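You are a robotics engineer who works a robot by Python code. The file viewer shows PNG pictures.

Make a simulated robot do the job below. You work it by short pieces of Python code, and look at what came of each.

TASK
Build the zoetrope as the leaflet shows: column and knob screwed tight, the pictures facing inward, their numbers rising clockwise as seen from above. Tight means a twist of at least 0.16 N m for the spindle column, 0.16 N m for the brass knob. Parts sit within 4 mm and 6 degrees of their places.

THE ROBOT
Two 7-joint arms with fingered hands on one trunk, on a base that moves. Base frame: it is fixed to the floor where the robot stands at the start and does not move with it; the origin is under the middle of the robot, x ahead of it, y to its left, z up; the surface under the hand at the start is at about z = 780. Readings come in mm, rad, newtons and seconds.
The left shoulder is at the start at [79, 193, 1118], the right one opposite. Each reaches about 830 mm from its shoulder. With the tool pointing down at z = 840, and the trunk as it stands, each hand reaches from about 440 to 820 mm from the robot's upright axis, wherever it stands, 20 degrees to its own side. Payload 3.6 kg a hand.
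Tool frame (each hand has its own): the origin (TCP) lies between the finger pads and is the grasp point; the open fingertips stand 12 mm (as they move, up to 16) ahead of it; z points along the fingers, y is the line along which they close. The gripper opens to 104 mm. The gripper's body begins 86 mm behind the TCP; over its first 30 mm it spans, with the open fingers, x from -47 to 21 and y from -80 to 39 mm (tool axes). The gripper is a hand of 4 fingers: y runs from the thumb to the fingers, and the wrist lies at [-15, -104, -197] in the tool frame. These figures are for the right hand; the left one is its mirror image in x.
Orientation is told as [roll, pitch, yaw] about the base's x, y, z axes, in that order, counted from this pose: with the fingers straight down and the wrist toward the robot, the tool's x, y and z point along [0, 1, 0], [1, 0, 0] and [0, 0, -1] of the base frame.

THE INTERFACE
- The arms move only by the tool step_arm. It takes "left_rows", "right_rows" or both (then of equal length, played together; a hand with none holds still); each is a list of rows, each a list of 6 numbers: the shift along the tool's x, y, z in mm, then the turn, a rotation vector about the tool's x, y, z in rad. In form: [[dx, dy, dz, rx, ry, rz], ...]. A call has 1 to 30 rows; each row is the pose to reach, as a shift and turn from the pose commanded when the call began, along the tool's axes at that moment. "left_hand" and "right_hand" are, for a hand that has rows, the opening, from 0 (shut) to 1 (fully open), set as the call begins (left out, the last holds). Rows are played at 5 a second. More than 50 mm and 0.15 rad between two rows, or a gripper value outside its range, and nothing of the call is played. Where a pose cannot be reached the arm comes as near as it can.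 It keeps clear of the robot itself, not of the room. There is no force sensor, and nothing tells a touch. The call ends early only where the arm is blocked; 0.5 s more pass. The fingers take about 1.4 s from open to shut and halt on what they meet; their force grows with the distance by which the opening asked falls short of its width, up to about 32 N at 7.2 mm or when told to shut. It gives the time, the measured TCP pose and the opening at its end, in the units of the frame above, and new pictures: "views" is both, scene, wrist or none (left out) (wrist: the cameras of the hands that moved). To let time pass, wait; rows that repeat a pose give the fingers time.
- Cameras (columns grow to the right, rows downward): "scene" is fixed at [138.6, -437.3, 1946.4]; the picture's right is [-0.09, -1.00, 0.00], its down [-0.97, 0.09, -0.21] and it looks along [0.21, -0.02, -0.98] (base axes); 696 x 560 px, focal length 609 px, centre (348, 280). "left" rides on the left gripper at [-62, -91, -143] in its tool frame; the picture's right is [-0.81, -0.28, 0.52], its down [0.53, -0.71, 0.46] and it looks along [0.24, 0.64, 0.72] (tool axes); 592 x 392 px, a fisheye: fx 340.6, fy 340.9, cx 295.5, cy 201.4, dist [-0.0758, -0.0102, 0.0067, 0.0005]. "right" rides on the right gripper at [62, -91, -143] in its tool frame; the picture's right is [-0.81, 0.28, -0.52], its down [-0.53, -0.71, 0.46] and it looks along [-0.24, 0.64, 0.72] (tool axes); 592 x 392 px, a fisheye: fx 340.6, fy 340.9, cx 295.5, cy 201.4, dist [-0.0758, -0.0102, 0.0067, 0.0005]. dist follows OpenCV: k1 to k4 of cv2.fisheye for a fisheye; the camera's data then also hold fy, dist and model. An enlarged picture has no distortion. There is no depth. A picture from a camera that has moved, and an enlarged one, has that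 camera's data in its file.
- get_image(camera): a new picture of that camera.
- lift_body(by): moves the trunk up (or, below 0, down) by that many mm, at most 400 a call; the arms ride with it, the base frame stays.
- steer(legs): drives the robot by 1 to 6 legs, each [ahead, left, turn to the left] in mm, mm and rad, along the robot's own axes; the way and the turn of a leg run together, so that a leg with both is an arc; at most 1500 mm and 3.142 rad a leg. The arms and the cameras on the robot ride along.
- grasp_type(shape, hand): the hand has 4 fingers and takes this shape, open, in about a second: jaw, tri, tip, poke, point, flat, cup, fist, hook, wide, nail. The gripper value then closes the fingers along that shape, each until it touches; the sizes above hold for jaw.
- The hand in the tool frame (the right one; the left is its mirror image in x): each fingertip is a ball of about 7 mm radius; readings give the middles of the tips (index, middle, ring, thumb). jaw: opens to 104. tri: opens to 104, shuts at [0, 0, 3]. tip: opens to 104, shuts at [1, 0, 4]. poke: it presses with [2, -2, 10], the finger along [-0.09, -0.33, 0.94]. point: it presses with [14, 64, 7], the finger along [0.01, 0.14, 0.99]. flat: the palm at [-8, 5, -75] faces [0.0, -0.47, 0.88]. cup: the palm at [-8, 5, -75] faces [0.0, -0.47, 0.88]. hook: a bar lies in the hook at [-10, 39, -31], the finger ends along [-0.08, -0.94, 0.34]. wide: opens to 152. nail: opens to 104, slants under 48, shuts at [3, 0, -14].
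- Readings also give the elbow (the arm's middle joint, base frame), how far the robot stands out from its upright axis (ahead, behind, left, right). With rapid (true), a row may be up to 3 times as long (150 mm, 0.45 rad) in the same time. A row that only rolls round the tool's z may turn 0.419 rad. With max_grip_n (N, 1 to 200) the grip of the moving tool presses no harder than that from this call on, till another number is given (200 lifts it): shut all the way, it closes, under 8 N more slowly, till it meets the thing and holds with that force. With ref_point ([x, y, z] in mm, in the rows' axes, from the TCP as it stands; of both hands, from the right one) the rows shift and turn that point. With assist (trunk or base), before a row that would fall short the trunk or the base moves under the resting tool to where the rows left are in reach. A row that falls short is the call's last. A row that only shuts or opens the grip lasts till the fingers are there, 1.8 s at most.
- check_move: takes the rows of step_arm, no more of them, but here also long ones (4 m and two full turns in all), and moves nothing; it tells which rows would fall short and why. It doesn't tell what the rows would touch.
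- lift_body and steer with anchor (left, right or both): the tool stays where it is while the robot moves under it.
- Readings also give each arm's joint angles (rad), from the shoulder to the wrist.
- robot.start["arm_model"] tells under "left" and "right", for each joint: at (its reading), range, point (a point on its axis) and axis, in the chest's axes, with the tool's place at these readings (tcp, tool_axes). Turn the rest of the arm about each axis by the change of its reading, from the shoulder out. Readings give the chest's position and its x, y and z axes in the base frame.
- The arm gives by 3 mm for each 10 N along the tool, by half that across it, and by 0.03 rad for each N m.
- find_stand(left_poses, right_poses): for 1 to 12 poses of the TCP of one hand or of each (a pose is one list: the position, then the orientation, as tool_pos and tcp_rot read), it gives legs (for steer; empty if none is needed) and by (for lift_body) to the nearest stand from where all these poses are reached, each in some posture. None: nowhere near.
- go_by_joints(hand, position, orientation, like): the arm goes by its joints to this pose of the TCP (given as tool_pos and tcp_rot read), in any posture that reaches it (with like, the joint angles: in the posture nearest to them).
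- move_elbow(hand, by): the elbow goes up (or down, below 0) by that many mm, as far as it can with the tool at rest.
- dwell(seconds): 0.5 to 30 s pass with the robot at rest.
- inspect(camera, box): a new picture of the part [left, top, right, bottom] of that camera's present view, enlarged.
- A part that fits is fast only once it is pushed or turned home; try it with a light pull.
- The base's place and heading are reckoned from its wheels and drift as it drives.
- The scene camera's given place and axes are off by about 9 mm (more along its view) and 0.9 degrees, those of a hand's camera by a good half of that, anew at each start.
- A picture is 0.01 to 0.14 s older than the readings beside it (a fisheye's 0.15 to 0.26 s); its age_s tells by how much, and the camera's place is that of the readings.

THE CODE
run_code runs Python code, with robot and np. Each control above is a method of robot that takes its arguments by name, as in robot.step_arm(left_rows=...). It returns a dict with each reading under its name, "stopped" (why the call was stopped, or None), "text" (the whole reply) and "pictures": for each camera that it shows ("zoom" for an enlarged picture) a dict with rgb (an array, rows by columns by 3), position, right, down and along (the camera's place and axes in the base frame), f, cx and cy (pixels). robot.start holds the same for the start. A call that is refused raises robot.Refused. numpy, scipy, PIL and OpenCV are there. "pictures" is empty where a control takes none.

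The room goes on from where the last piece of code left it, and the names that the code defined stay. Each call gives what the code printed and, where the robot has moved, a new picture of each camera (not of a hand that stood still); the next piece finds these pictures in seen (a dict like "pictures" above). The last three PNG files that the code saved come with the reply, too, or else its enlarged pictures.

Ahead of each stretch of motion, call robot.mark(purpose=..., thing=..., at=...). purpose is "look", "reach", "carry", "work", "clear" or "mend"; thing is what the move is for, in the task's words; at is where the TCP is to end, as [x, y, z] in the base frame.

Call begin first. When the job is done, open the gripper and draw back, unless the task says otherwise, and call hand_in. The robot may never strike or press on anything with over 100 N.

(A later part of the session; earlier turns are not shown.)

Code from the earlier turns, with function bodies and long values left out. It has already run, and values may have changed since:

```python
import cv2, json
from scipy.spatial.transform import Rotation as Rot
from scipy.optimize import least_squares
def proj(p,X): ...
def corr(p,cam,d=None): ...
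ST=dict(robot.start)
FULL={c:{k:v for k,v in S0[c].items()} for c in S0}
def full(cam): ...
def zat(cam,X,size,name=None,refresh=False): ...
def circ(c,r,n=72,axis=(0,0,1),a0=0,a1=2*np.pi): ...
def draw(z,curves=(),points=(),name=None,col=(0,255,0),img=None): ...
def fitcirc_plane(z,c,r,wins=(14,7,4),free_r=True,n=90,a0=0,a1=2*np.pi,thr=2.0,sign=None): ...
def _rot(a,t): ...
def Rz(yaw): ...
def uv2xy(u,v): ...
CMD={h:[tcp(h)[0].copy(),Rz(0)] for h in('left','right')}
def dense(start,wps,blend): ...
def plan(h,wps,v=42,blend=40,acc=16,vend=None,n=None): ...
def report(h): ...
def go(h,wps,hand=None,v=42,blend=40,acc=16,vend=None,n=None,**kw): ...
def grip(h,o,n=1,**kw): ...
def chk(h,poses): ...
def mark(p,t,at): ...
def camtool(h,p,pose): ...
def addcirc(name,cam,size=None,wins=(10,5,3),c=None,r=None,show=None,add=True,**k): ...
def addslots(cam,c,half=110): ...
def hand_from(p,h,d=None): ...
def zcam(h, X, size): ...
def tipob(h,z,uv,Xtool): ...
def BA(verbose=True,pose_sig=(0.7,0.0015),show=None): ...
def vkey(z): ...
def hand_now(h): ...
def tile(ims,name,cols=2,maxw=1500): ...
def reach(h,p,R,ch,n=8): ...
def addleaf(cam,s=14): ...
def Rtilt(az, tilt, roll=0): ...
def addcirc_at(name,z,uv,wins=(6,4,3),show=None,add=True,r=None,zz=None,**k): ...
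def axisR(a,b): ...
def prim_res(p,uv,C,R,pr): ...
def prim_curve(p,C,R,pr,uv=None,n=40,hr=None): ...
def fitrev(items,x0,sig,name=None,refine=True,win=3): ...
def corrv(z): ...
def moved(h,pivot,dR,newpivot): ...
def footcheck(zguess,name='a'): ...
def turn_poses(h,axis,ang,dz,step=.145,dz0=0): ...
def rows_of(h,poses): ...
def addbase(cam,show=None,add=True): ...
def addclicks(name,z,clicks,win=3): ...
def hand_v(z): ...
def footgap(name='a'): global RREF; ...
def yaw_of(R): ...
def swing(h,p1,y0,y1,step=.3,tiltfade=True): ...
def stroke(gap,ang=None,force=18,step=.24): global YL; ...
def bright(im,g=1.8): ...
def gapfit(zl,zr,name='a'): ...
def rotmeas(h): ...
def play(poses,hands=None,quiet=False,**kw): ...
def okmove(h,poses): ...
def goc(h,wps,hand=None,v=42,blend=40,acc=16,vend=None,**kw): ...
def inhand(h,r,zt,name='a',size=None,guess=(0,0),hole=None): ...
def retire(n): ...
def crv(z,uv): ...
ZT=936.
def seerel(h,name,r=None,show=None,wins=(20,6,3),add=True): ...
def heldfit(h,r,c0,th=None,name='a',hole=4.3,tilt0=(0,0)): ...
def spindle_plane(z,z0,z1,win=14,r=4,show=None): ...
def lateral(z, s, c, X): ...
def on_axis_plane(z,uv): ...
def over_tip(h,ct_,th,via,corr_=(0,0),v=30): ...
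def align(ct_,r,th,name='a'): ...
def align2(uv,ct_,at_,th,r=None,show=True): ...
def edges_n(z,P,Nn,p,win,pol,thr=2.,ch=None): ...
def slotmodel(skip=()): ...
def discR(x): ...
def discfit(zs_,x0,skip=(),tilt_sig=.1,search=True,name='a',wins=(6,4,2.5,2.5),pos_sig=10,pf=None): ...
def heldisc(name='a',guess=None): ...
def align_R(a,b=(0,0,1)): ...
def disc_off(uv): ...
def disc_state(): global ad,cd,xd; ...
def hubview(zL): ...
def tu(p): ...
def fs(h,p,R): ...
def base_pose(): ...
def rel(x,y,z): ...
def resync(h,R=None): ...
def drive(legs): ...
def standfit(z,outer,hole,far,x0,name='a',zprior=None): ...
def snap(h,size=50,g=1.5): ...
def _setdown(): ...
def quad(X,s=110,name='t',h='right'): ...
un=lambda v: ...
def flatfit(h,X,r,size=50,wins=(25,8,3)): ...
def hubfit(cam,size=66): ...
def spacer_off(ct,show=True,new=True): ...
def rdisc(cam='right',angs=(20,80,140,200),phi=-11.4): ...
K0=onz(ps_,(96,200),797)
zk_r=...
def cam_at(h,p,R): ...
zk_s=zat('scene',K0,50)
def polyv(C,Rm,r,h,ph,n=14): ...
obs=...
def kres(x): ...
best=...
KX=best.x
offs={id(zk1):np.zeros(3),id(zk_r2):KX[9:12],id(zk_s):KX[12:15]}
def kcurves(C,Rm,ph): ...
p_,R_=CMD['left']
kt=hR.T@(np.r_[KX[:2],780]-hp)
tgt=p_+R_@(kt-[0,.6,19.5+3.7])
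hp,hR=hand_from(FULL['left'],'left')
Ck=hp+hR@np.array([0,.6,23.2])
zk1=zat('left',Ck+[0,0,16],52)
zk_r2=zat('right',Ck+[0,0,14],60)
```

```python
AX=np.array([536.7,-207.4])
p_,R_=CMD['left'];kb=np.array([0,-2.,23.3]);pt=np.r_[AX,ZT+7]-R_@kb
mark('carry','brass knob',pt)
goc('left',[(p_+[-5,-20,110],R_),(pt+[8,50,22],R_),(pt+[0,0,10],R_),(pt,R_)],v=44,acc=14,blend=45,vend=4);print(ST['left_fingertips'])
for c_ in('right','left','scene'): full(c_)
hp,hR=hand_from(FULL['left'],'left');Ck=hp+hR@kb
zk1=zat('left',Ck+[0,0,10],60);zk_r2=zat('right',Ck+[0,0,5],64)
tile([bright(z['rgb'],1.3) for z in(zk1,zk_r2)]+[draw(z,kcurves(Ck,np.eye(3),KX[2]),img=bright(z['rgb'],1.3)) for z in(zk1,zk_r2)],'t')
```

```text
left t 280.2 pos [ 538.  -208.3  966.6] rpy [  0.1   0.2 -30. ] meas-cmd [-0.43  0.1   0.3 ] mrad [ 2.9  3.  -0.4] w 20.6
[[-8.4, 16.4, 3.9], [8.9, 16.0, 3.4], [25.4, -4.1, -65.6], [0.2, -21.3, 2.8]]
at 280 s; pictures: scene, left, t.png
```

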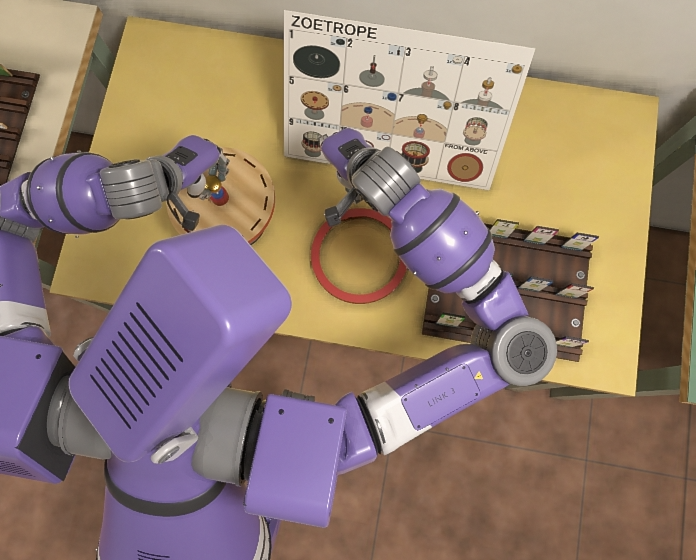

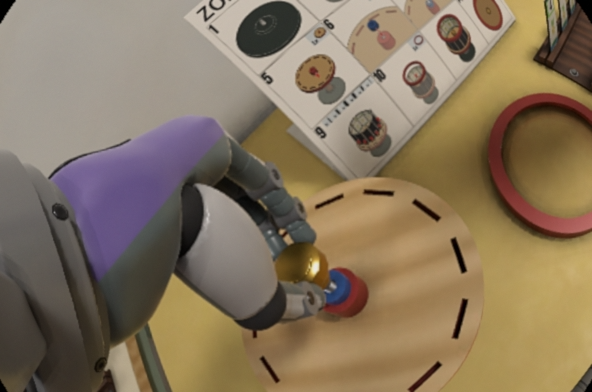

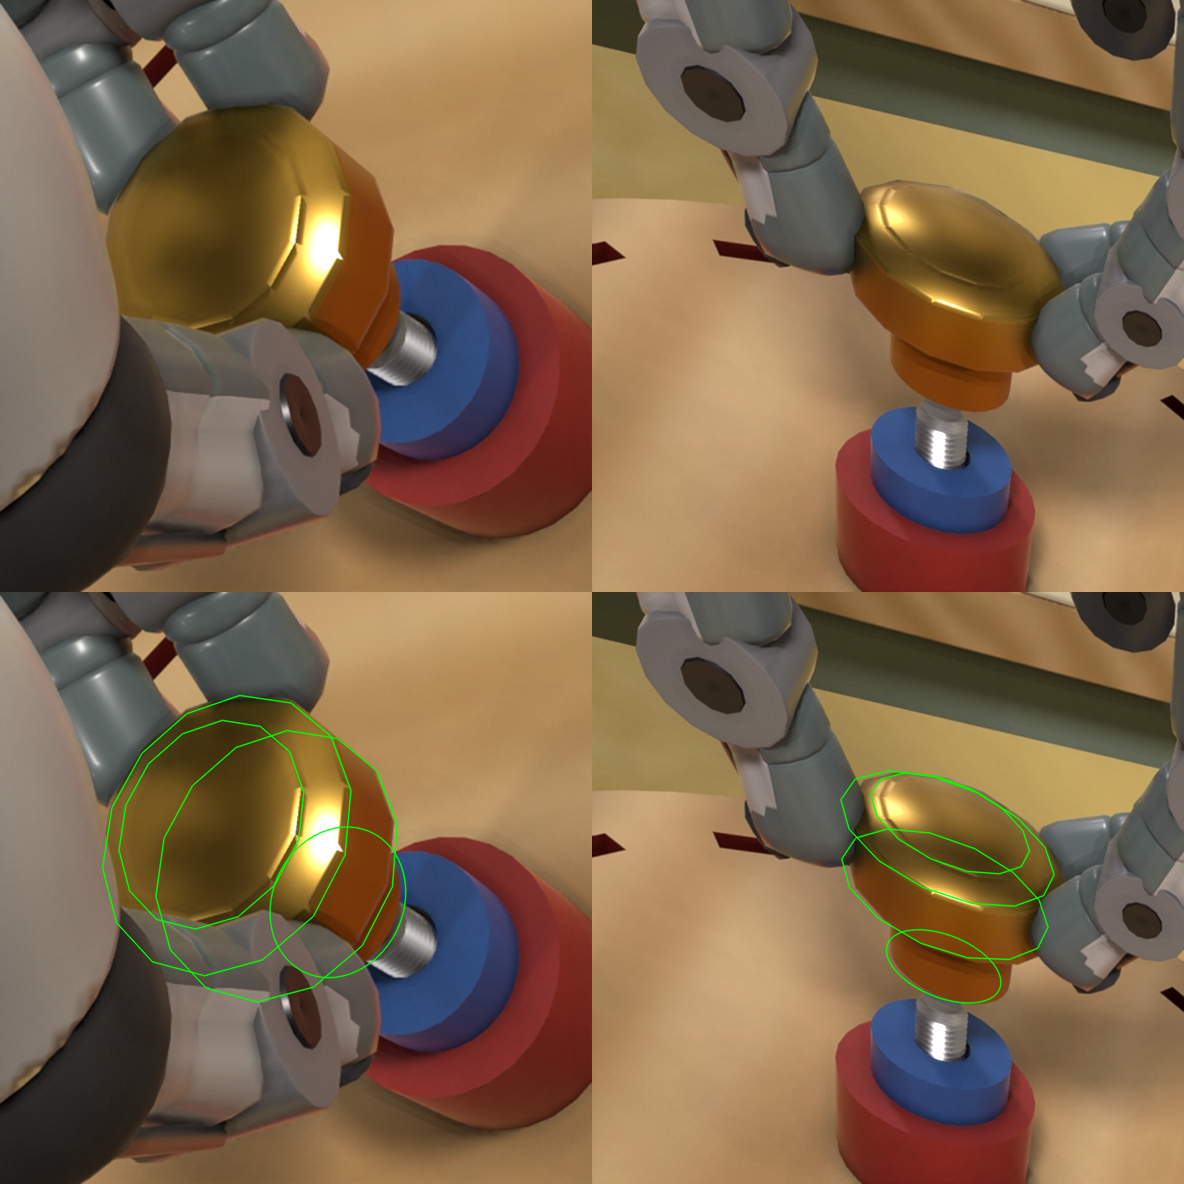

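```python
def regcam(cam,ref=('hub',)):
    """offset that puts this camera's picture onto the hub at AX"""
    z=zat(cam,np.r_[AX,920],60 if cam!='scene' else 80);best=None
    for dx,dy in[(0,0),(1.5,0),(-1.5,0),(0,1.5),(0,-1.5)]:
        c,r,e=fitcirc_plane(z,np.r_[AX+[dx,dy],917.7],16,wins=(16,7,3),thr=1.,free_r=False)
        if best is None or len(e)>len(best[1]): best=(c,e)
    c=best[0];o=corr(z,cam)['position']
    if cam!='scene':
        P,N,T,K=slotmodel()
        zs2=[]
        for a in np.radians([0,90,180,270]):
            X=np.r_[AX+60*np.array([np.cos(a),np.sin(a)]),898];uv=proj(corr(FULL[cam],cam),X)
            if 10<uv[0]<582 and 10<uv[1]<382: zs2.append(zat(cam,X,120))
        xd=discfit(zs2,[*c[:2],898,0,0,PHI],search=True,name=None,tilt_sig=.01)[0]
        dz=xd[2]-898;c=o+(c-o)*(917.7+dz-o[2])/(917.7-o[2])
    print(cam,'hub at',c,len(best[1]));return np.r_[AX,917.7]-c
def knobfit(x0,offs,cams=('left','right','scene'),wins=(12,6,3,2.5),show=True):
    x=np.array(x0,float);Z={c:zat(c,x[:3]+[0,0,12],56 if c!='scene' else 70) for c in cams};PP={}
    for c in cams: PP[c]=corr(Z[c],c);PP[c]['position']=PP[c]['position']+offs[c]
    def model(x,c):
        Rm=axisR(*x[3:5]);o=Rm.T@(PP[c]['position']-x[:3]);az=np.arctan2(o[1],o[0]);P=[];N=[];T=[]
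        for k in range(14):
            a=x[5]+(k+.5)*2*np.pi/14;n=np.array([np.cos(a),np.sin(a),0]);t=np.array([-n[1],n[0],0]);cs=np.cos(a-az)
            for h in([KX[4]] if cs<-.1 else [KX[3],KX[4]] if cs>.2 else []):
                for u in(-2,-.7,.7,2): P.append(n*KX[5]*np.cos(np.pi/14)+t*u+[0,0,h]);N.append(n);T.append(t)
        for a in az+np.linspace(-1.35,1.35,24):
            n=np.array([np.cos(a),np.sin(a),0]);P.append(n*KX[8]);N.append(n);T.append([-n[1],n[0],0])
        return np.array(P),np.array(N),np.array(T)
    for w in wins:
        Rm=axisR(*x[3:5]);M={c:model(x,c) for c in cams};ph=x[5]
        E={c:edges_n(Z[c],x[:3]+M[c][0]@Rm.T,(M[c][1]@Rm.T,M[c][2]@Rm.T),PP[c],w,0,thr=2.5) for c in cams}
        def f(y):
            Ry=axisR(*y[3:5])@_rot((0,0,1),y[5]-ph)
            return np.concatenate([np.sum((proj(PP[c],y[:3]+M[c][0]@Ry.T)-E[c][0])*E[c][1],1)[E[c][2]] for c in cams]+[(y[3:5]-x0[3:5])/.05,[(y[5]-x0[5])/.1]])
        s=least_squares(f,x,loss='cauchy',f_scale=.8,x_scale=[1,1,1,.03,.03,.03]);x=s.x
    ims=[]
    for c in cams:
        im=np.ascontiguousarray(bright(Z[c]['rgb'],1.3))
        for cv_ in kcurves(x[:3],axisR(*x[3:5]),x[5]): cv2.polylines(im,[np.int32(np.round(proj(PP[c],cv_)*16))],False,(0,255,0),1,cv2.LINE_AA,4)
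        ims.append(im)
    if show: tile(ims,'t',2)
    print('knob bottom - tip',x[:3]-np.r_[AX,ZT],'axis deg',np.degrees(axisR(*x[3:5])[:2,2]),'phase',round(np.degrees(x[5]),1),'inl',(np.abs(s.fun)<1).sum(),len(s.fun));return x
PHI=np.radians(-11.3)
KO={c:regcam(c) for c in('left','right','scene')};print(KO)
xk=knobfit(np.r_[Ck+KO['left'],0,0,KX[2]],KO)
```

```text
disc [ 537.25 -205.8   896.33] tilt [-0.04 -0.02] phi -11.3 inliers 248 of 249
left hub at [ 537.49 -205.65  916.03] 54
disc [ 536.04 -207.77  898.65] tilt [ 0.1  -0.02] phi -11.23 inliers 381 of 390
right hub at [ 536.21 -207.46  918.35] 69
scene hub at [ 537.21 -207.26  917.7 ] 59
{'left': array([-0.79, -1.75,  1.67]), 'right': array([ 0.49,  0.06, -0.65]), 'scene': array([-0.51, -0.14,  0.  ])}
knob bottom - tip [1.02 0.13 7.62] axis deg [-0.3  -1.42] phase -5.3 inl 106 161
at 280 s; pictures: t.png
```

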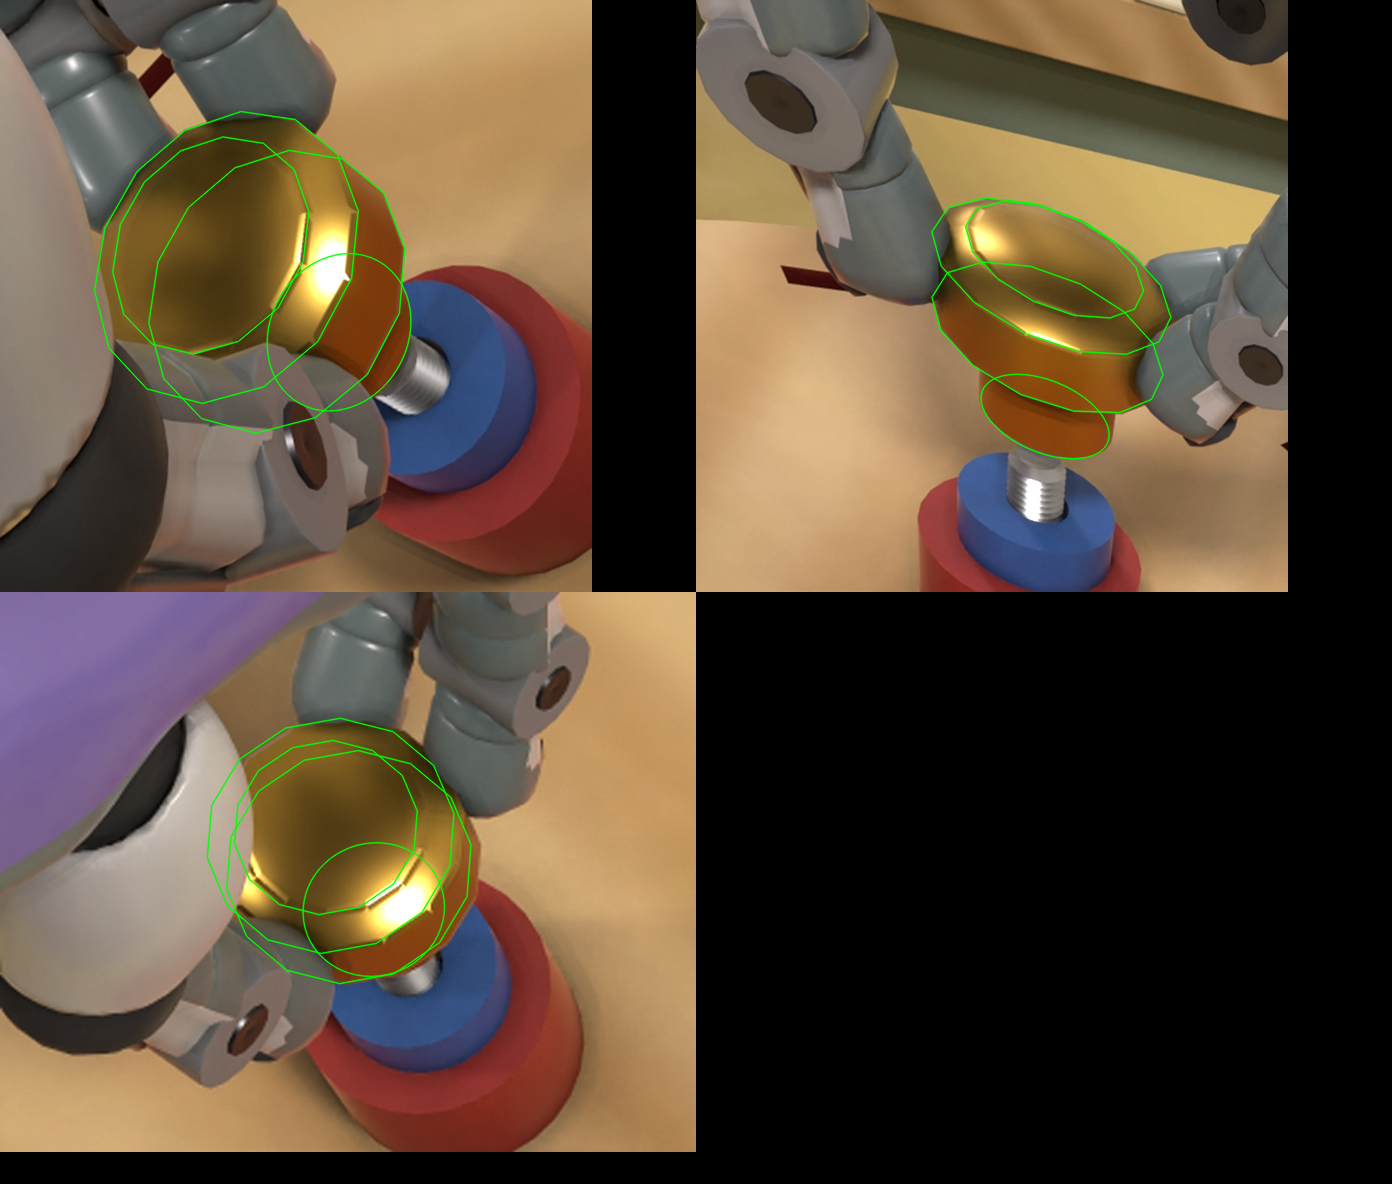

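```python
def knobfit(x0,offs,cams=('left','right','scene'),wins=(12,6,3,2.5),show=True,free=False):
    x=np.r_[np.array(x0,float)[:6],KX[[3,4,5,8]]];d0=x[6:].copy();Z={c:zat(c,x[:3]+[0,0,12],56 if c!='scene' else 70) for c in cams};PP={}
    for c in cams: PP[c]=corr(Z[c],c);PP[c]['position']=PP[c]['position']+offs[c]
    def layout(x,c):
        Rm=axisR(*x[3:5]);o=Rm.T@(PP[c]['position']-x[:3]);az=np.arctan2(o[1],o[0]);L=[]
        for k in range(14):
            a=(k+.5)*2*np.pi/14;cs=np.cos(a+x[5]-az)
            for h in([1] if cs<-.1 else [0,1] if cs>.2 else []):
                for u in(-2,-.7,.7,2): L.append((a,u,h))
        for a in az+np.linspace(-1.45,1.45,24): L.append((a-x[5],0,2))
        return np.array(L)
    def pts(y,L):
        a=L[:,0]+y[5];n=np.c_[np.cos(a),np.sin(a),0*a];t=np.c_[-np.sin(a),np.cos(a),0*a];k=L[:,2].astype(int)
        r=np.array([y[8]*np.cos(np.pi/14)]*2+[y[9]])[k];h=np.array([y[6],y[7],0])[k];Rm=axisR(*y[3:5])
        return y[:3]+(n*r[:,None]+t*L[:,1:2]+np.outer(h,[0,0,1]))@Rm.T,(n@Rm.T,t@Rm.T)
    for w in wins:
        M={c:layout(x,c) for c in cams};E={c:edges_n(Z[c],*pts(x,M[c]),PP[c],w,0,thr=2.5) for c in cams}
        f=lambda y:np.concatenate([np.sum((proj(PP[c],pts(y,M[c])[0])-E[c][0])*E[c][1],1)[E[c][2]] for c in cams]+[(y[3:5]-x0[3:5])/.05,[(y[5]-x0[5])/.1],(y[6:]-d0)/(.5 if free else .002)])
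        s=least_squares(f,x,loss='cauchy',f_scale=2 if w>5 else .8,x_scale=[1,1,1,.03,.03,.03,1,1,1,1]);x=s.x
    if free: print('dims',x[6:]);KX[6]+=x[7]-KX[4];KX[[3,4,5,8]]=x[6:]
    ims=[]
    for c in cams:
        im=np.ascontiguousarray(bright(Z[c]['rgb'],1.3))
        for cv_ in kcurves(x[:3],axisR(*x[3:5]),x[5])+[circ(np.r_[AX,917.7],16),circ(np.r_[AX,926.7],11)]: cv2.polylines(im,[np.int32(np.round(proj(PP[c],cv_)*16))],False,(0,255,0),1,cv2.LINE_AA,4)
        ims.append(im)
    if show: tile(ims,'t',2)
    print('knob bottom - tip',x[:3]-np.r_[AX,ZT],'axis deg',np.degrees(axisR(*x[3:5])[:2,2]),'phase',round(np.degrees(x[5]),1),'inl',(np.abs(s.fun)<1).sum(),len(s.fun));return x[:6]
xk=knobfit(xk,KO,free=True,wins=(14,10,6,3,2.5))
```

```text
dims [14.16 24.56 14.79  8.69]
knob bottom - tip [0.84 0.05 8.12] axis deg [ 0.46 -2.13] phase -4.1 inl 115 173
at 280 s; pictures: t.png
```

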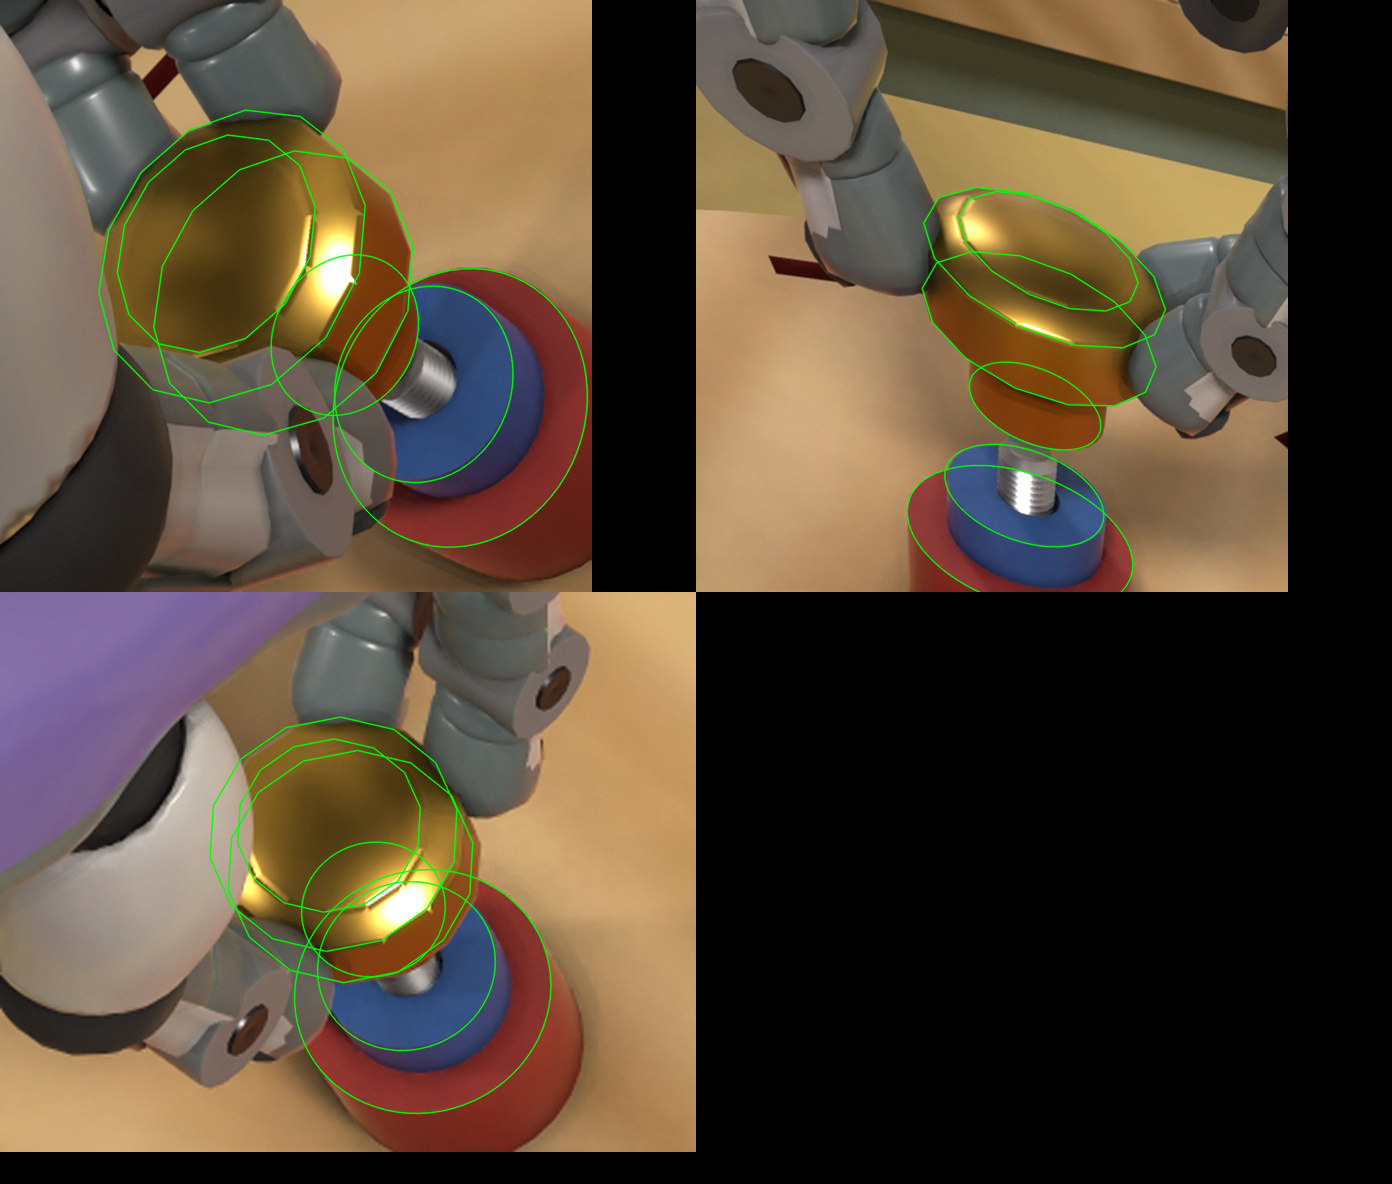

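```python
def shift_about(h,piv_cmd,dR,d):
    p,R=CMD[h];return (piv_cmd+dR@(p-piv_cmd)+d,dR@R)
p_,R_=CMD['left'];piv=p_+R_@kb
dR=align_R([np.radians(.1),np.radians(-1.5),1])
T1=shift_about('left',piv,dR,np.array([-.9,.15,-6.3]))
mark('carry','brass knob',T1[0])
go('left',[T1],n=4,v=3,acc=2.4,vend=1)
for c_ in('right','left','scene'): full(c_)
KO['left']=regcam('left')
xk=knobfit(np.r_[AX,ZT+1.7,0,0,xk[5]],KO,wins=(14,10,6,3,2.5))
```

```text
left t 281.3 pos [ 537.9 -206.6  960. ] rpy [ -1.   -0.8 -30.2] meas-cmd [ 0.41  1.04 -0.02] mrad [ 3.6 -1.4 -3.5] w 20.6
disc [ 535.95 -206.46  898.91] tilt [-0.25  0.  ] phi -11.2 inliers 249 of 250
left hub at [ 536.01 -206.41  918.61] 52
knob bottom - tip [1.19 0.75 0.33] axis deg [ 0.76 -1.  ] phase -4.2 inl 124 184
at 281 s; pictures: scene, left, t.png
```

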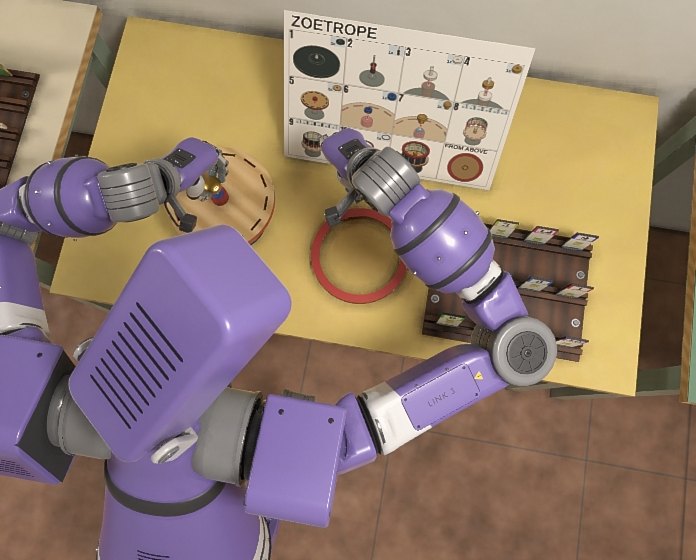

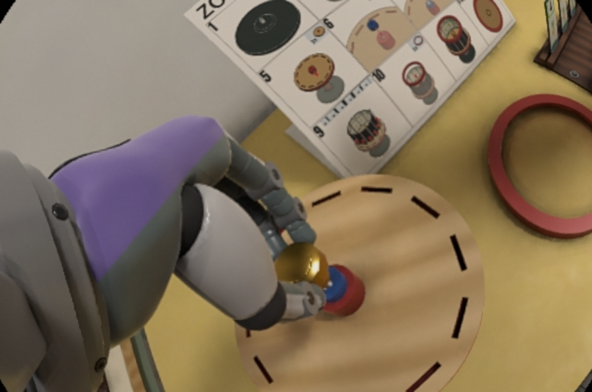

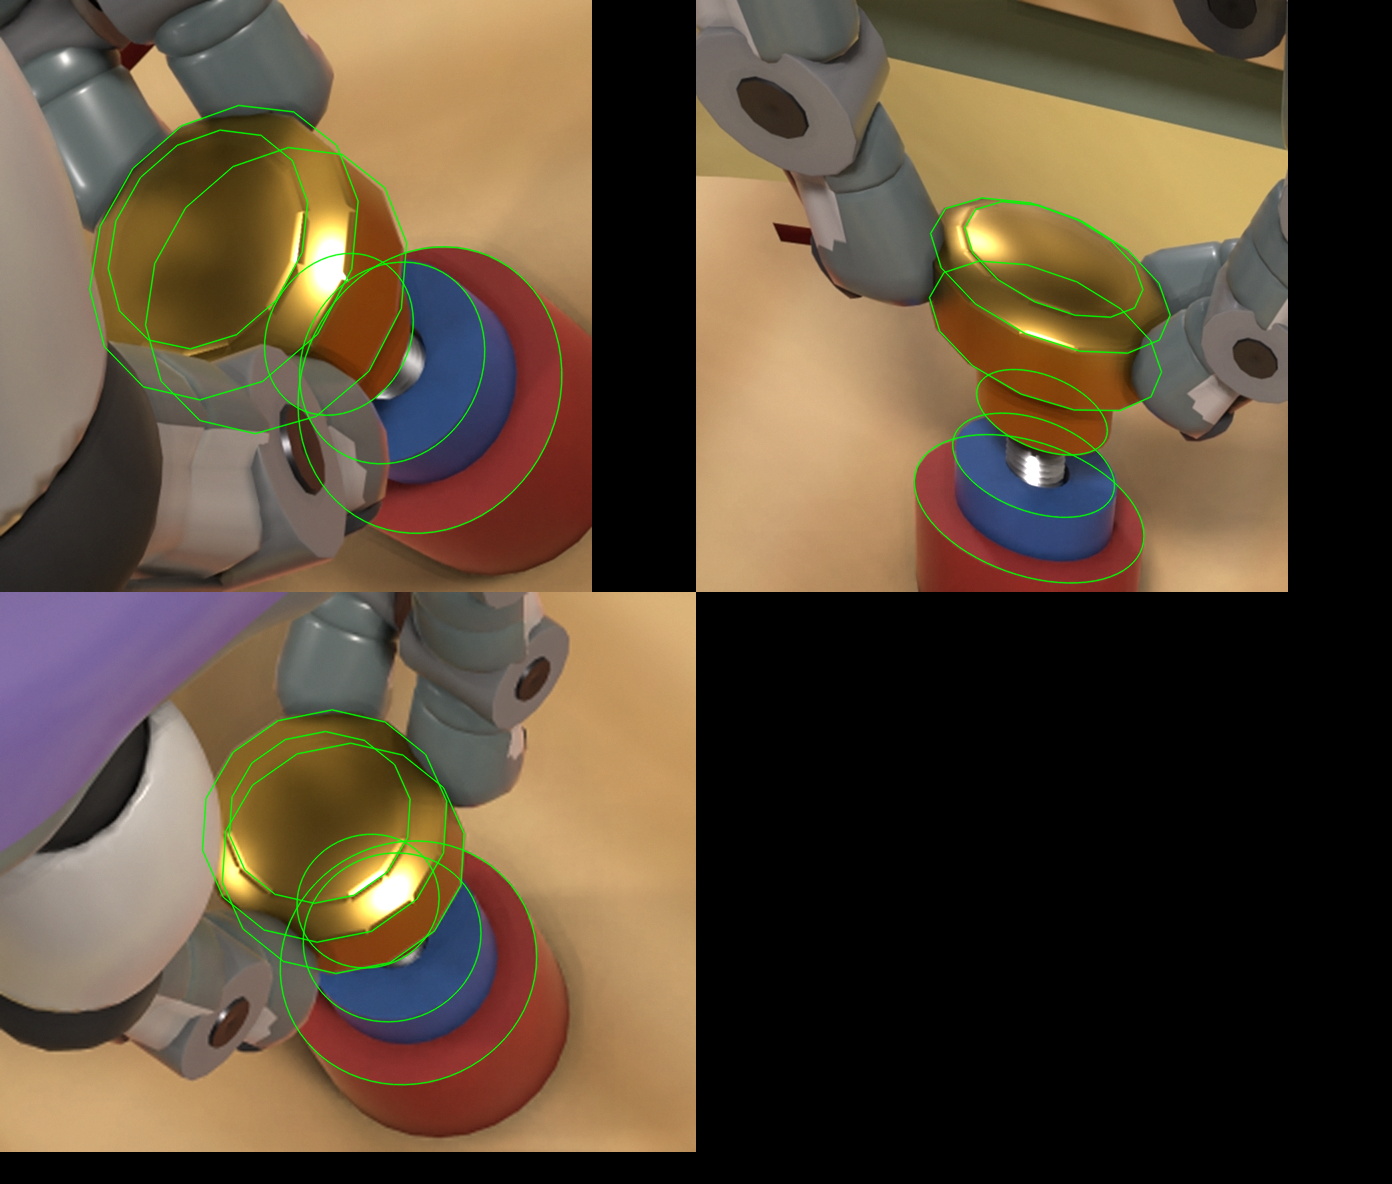

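```python
p_,R_=CMD['left'];d=np.array([-1.1,-.5,0])
mark('carry','brass knob',p_+d+[0,0,-2.5])
play({'left':[(p_+d*.8+[0,0,.3],R_),(p_+d,R_),(p_+d+[0,0,-1.2],R_),(p_+d+[0,0,-2.5],R_)]})
for c_ in('right','left','scene'): full(c_)
KO['left']=regcam('left')
xk=knobfit(np.r_[AX,ZT-1,0,0,xk[5]],KO,wins=(14,10,6,3,2.5));print(ST['left_fingertips'])
```

```text
left t 282.4 pos [ 537.4 -207.3  958.4] rpy [ -1.   -0.8 -30.2] meas-cmd [1.01 0.84 0.88] mrad [ 3.6 -1.4 -3.5] w 20.6
disc [ 536.21 -206.2   897.65] tilt [-0.01  0.09] phi -11.33 inliers 243 of 245
left hub at [ 536.46 -206.18  917.35] 54
knob bottom - tip [ 0.04  0.08 -2.15] axis deg [ 0.81 -0.84] phase -6.0 inl 142 186
[[-8.9, 15.7, 4.4], [8.9, 16.0, 3.4], [25.4, -4.1, -65.6], [0.2, -21.3, 2.8]]
at 282 s; pictures: scene, t.png
```

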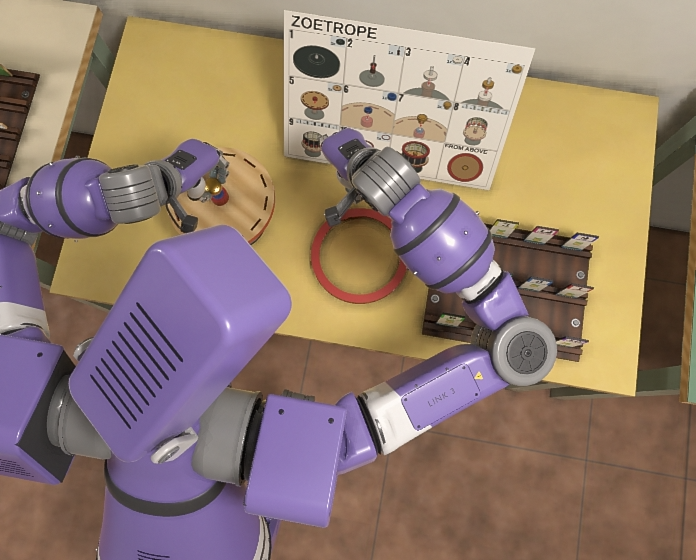

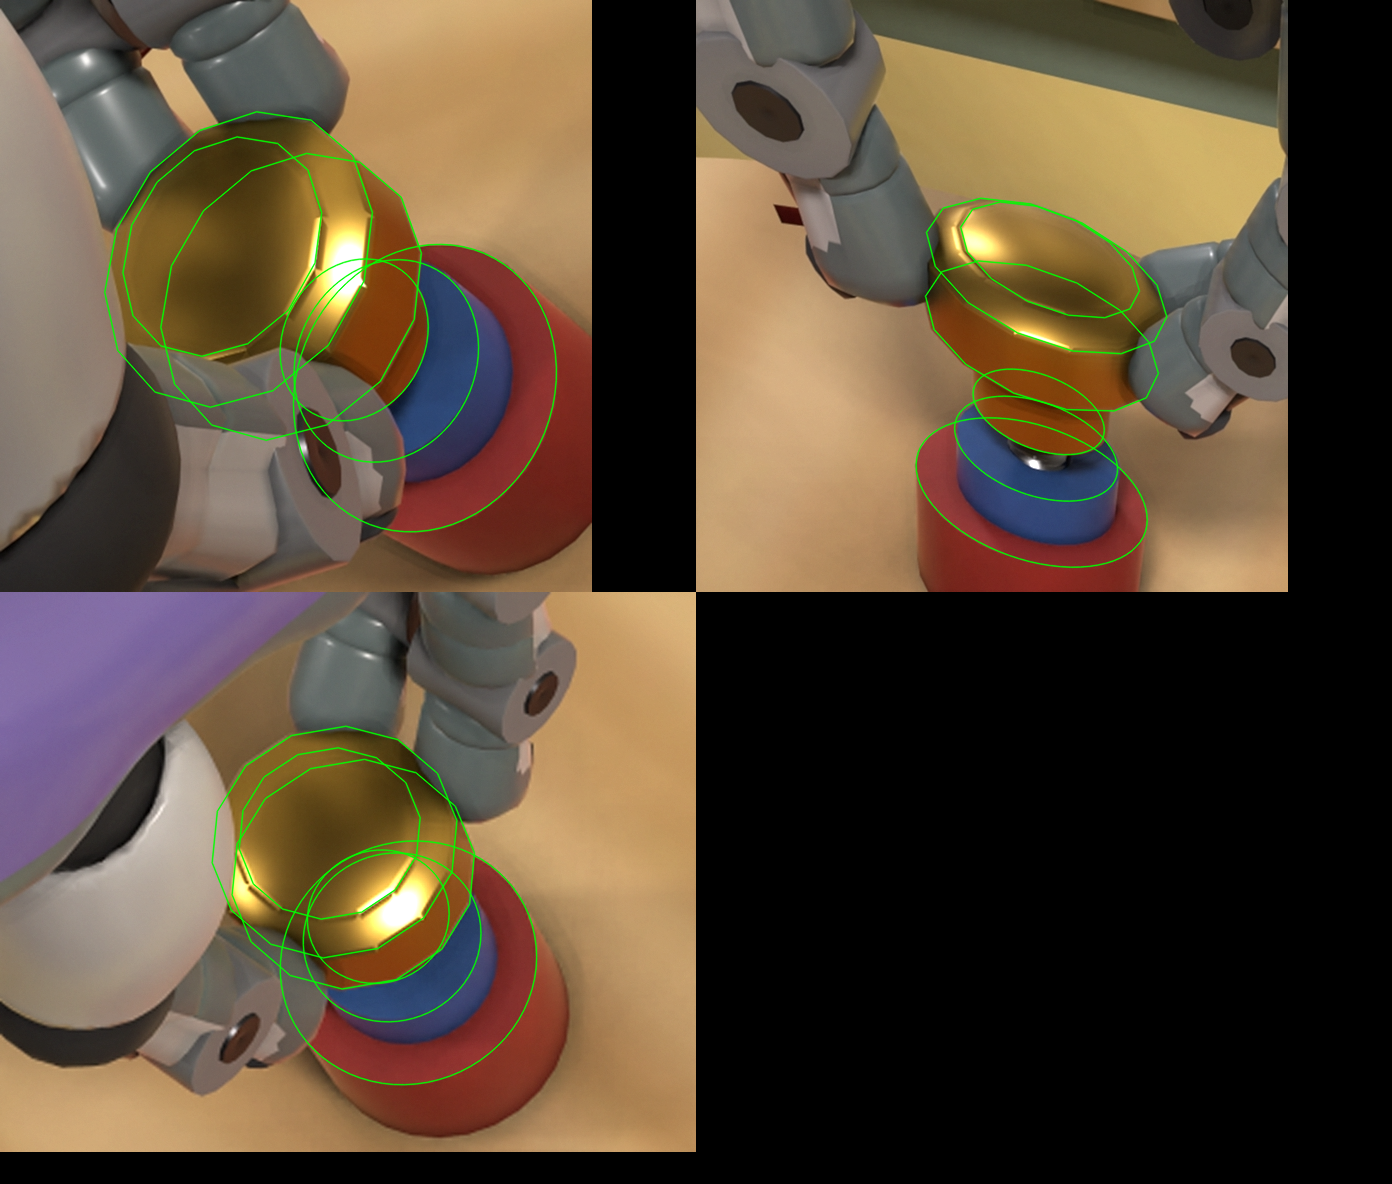

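```python
p_,R_=CMD['left']
mark('work','brass knob',p_+[0,0,-3.5])
play({'left':[(p_+[0,0,-d],R_) for d in(1.2,2.5,3.5)]})
for c_ in('right','left','scene'): full(c_)
KO['left']=regcam('left')
xk=knobfit(np.r_[AX,ZT-4,0,0,xk[5]],KO,wins=(14,10,6,3,2.5));print(ST['left_fingertips'])
```

```text
left t 283.4 pos [ 537.8 -207.7  956.5] rpy [ -1.1  -1.  -30. ] meas-cmd [1.41 0.44 2.48] mrad [-0.1 -3.8 -0.5] w 20.5
disc [ 536.77 -205.65  897.48] tilt [-0.02 -0.12] phi -11.29 inliers 245 of 247
left hub at [ 536.93 -205.59  917.18] 51
knob bottom - tip [ 0.09  0.04 -3.89] axis deg [ 0.2  -0.29] phase -5.7 inl 137 189
[[-8.9, 15.7, 4.4], [8.9, 16.0, 3.4], [25.4, -4.1, -65.6], [1.4, -20.5, 2.7]]
at 283 s; pictures: scene, t.png
```

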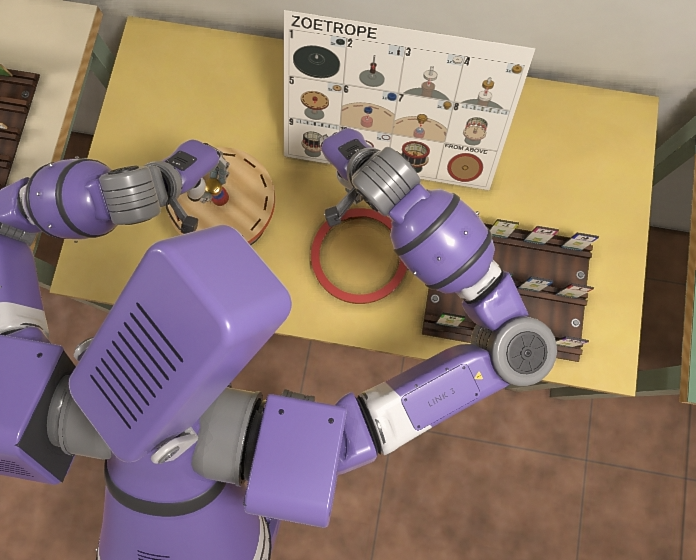

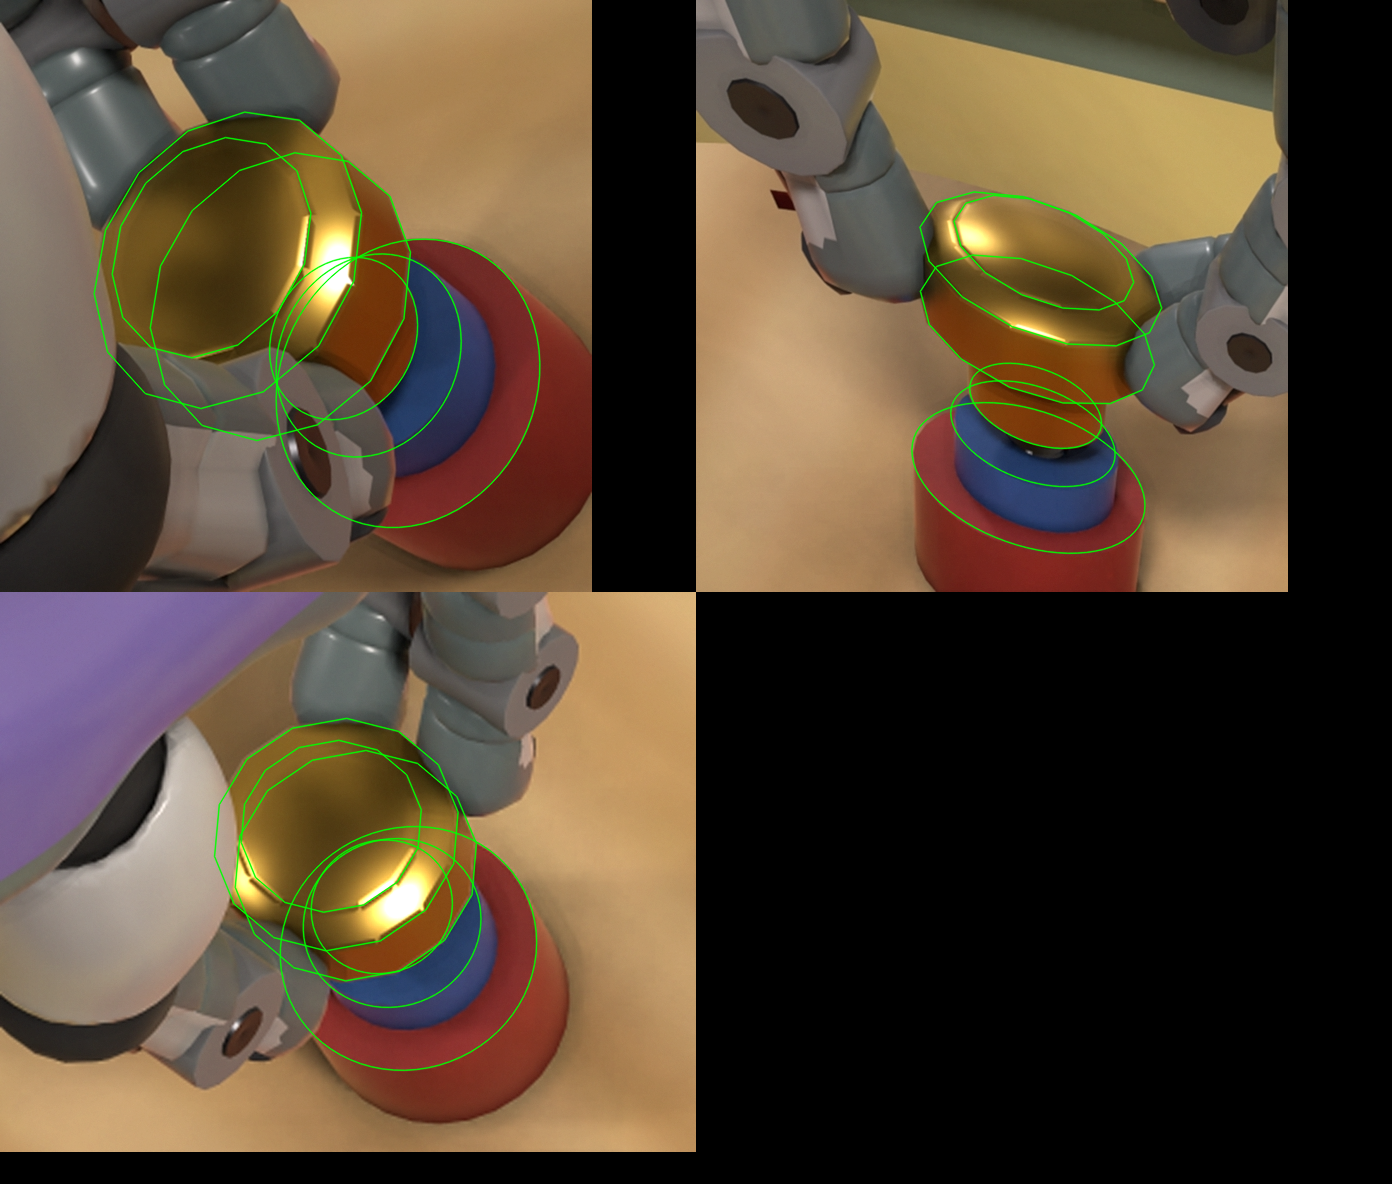

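```python
hp,hR=hand_from(FULL['left'],'left');hp=hp+KO['left'];kb=hR.T@(xk[:3]-hp);print('bottom in tool',kb,'hand-cmd',hp-CMD['left'][0])
p_,R_=CMD['left'];AXC=(p_+R_@(kb-[0,0,15]))[:2];print(AXC)
ps=turn_poses('left',AXC,np.radians(-200),-.7);print(len(ps));assert okmove('left',ps)
mark('work','brass knob',ps[-1][0])
play({'left':ps});YL=np.radians(-230)
def knobcheck(z0,ph):
    for c_ in('right','left','scene'): full(c_)
    best=None
    x=knobfit(np.r_[AX,z0,0,0,ph],KO,cams=('right',),wins=(10,6,3,2.5),show=False)
    z=zat('right',np.r_[AX,935],50);tile([bright(z['rgb'],1.3),zat('scene',np.r_[AX,935],80)['rgb']],'t');return x
xk=knobcheck(931.5,xk[5]-np.radians(200));print(ST['left_fingertips'])
```

```text
bottom in tool [ 1.65 -1.05 24.32] hand-cmd [ 0.32 -0.54  2.45]
[ 536.32 -206.43]
26
left t 288.9 pos [ 535.9 -204.2  955.5] rpy [ -1.   -0.6 129.7] meas-cmd [-0.94  0.59  2.18] mrad [-5.2  0.6 -5. ] w 20.7
knob bottom - tip [-0.57 -1.76 -2.14] axis deg [-0.2   0.17] phase -203.9 inl 78 90
[[-7.9, 15.1, 3.7], [10.9, 16.2, 3.6], [25.4, -4.1, -65.6], [1.1, -22.1, 2.5]]
at 289 s; pictures: scene, left, t.png
```

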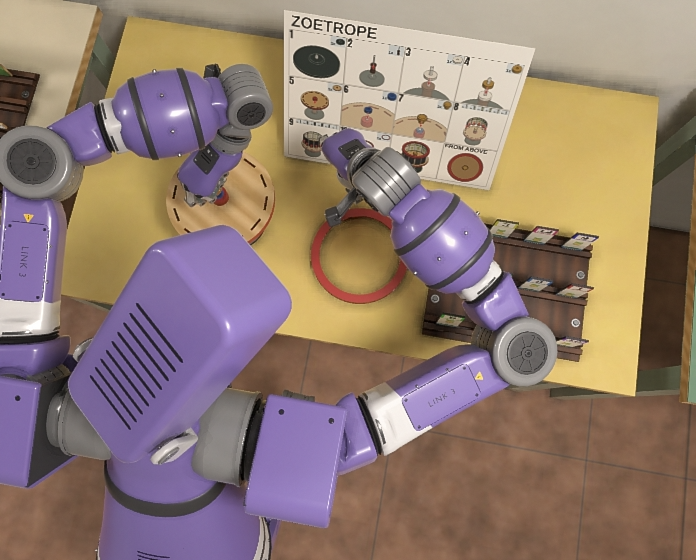

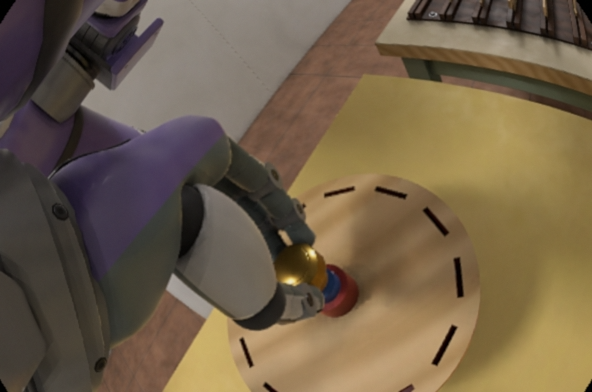

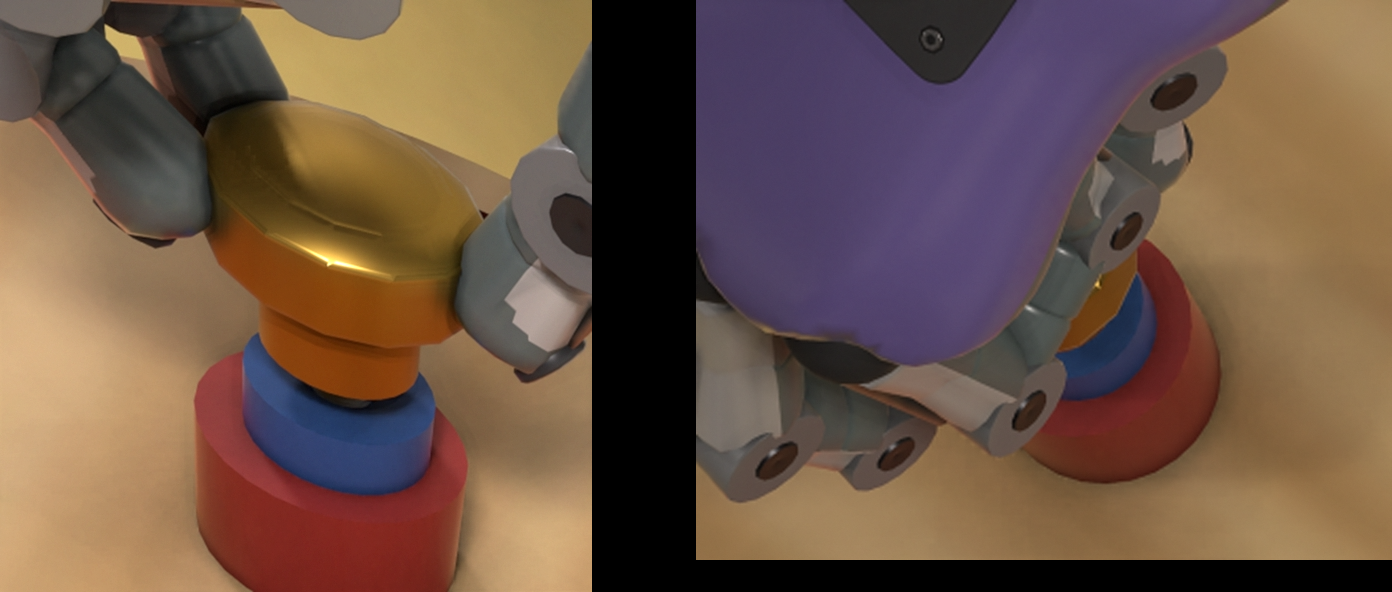

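```python
def knobz(z0,ph,show=True,size=50):
    full('right');z=zat('right',np.r_[AX,935],size);P=corr(z,'right');o=P['position']
    c,r,e=fitcirc_plane(z,np.r_[AX,917.7]-KO['right']*[1,1,0]+[0,0,.65],16,wins=(12,6,3),thr=1.,free_r=False)
    az=np.arctan2(*(o-c)[1::-1]);a=az+np.linspace(-1.3,1.3,40);n=np.c_[np.cos(a),np.sin(a),0*a];t=np.c_[-np.sin(a),np.cos(a),0*a]
    h=z0-917.7
    for w in(10,5,3):
        e,nn,ok,_=edges_n(z,c+n*KX[8]+[0,0,h],(n,t),P,w,0,thr=2.5)
        s=least_squares(lambda y:np.sum((proj(P,c+n*KX[8]+[0,0,y[0]])-e)*nn,1)[ok],[h],loss='cauchy',f_scale=.8);h=s.x[0]
    print('hub',c[:2]+KO['right'][:2]-AX,'knob bottom',round(917.7+h,2),'gap',round(h-9,2),ok.sum())
    if show: tile([draw(z,[c+n*KX[8]+[0,0,h],circ(c,16)],img=bright(z['rgb'],1.3))],'t')
    return 917.7+h
zk=knobz(931.5,0)
```

```text
hub [ 0.5  -0.04] knob bottom 932.09 gap 5.39 39
at 289 s; pictures: t.png
```

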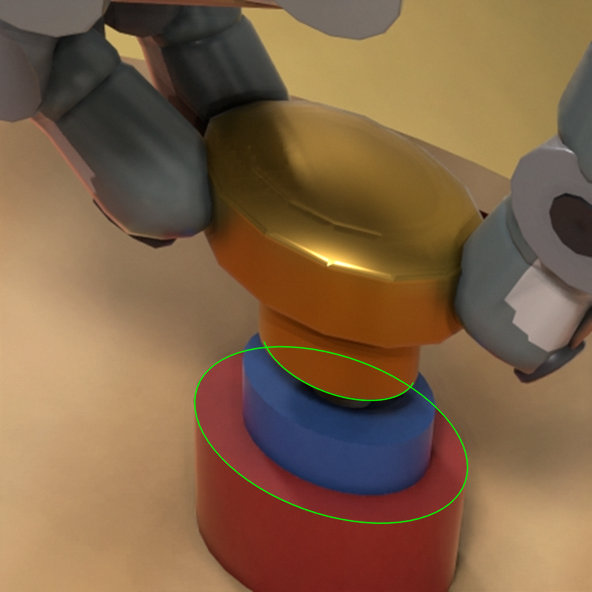

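```python
AXC=np.array([536.3,-207.]);KT=np.array([.5,-1.,0])
def kpose(y,z): R=Rz(y);return (np.r_[AXC,z]-R@KT,R)
def kswing(y0,y1,z1,step,zfast=False):
    p,R=CMD['left'];T=Rot.from_matrix(Rz(y0).T@R).as_rotvec();tl=np.linalg.norm(T)>.005;e0=p-kpose(y0,p[2])[0];N=1
    while True:
        k=np.arange(N);st=np.minimum(step,np.minimum(step*.4*(k+1),step*.4*(N-k)))
        if tl: st[:2]=np.minimum(st[:2],.135)
        if st.sum()>=abs(y1-y0): break
        N+=1
    f=np.cumsum(st)/st.sum();out=[]
    for i,s in enumerate(f):
        w=min(1,(i+1)/2);z=p[2]+(z1-p[2])*s
        if zfast: z=p[2]+(z1+zfast-p[2])*s-zfast*w
        q,Rq=kpose(y0+(y1-y0)*s,z);out.append((q+e0*(1-w),Rq@Rot.from_rotvec(T*(1-w)).as_matrix()))
    return out
KA,KB=np.radians(75),np.radians(-238)
mark('work','brass knob',kpose(KA,zk+22.5)[0])
grip('left',.42,quiet=True)
zk=knobz(zk,0,show=False)
ps=kswing(YL,KA,zk+22.5,.38);print(len(ps),okmove('left',ps))
```

```text
hub [-0.09 -0.24] knob bottom 932.03 gap 5.33 40
17 True
at 290 s; pictures: scene, left, 964_zoom.png
```

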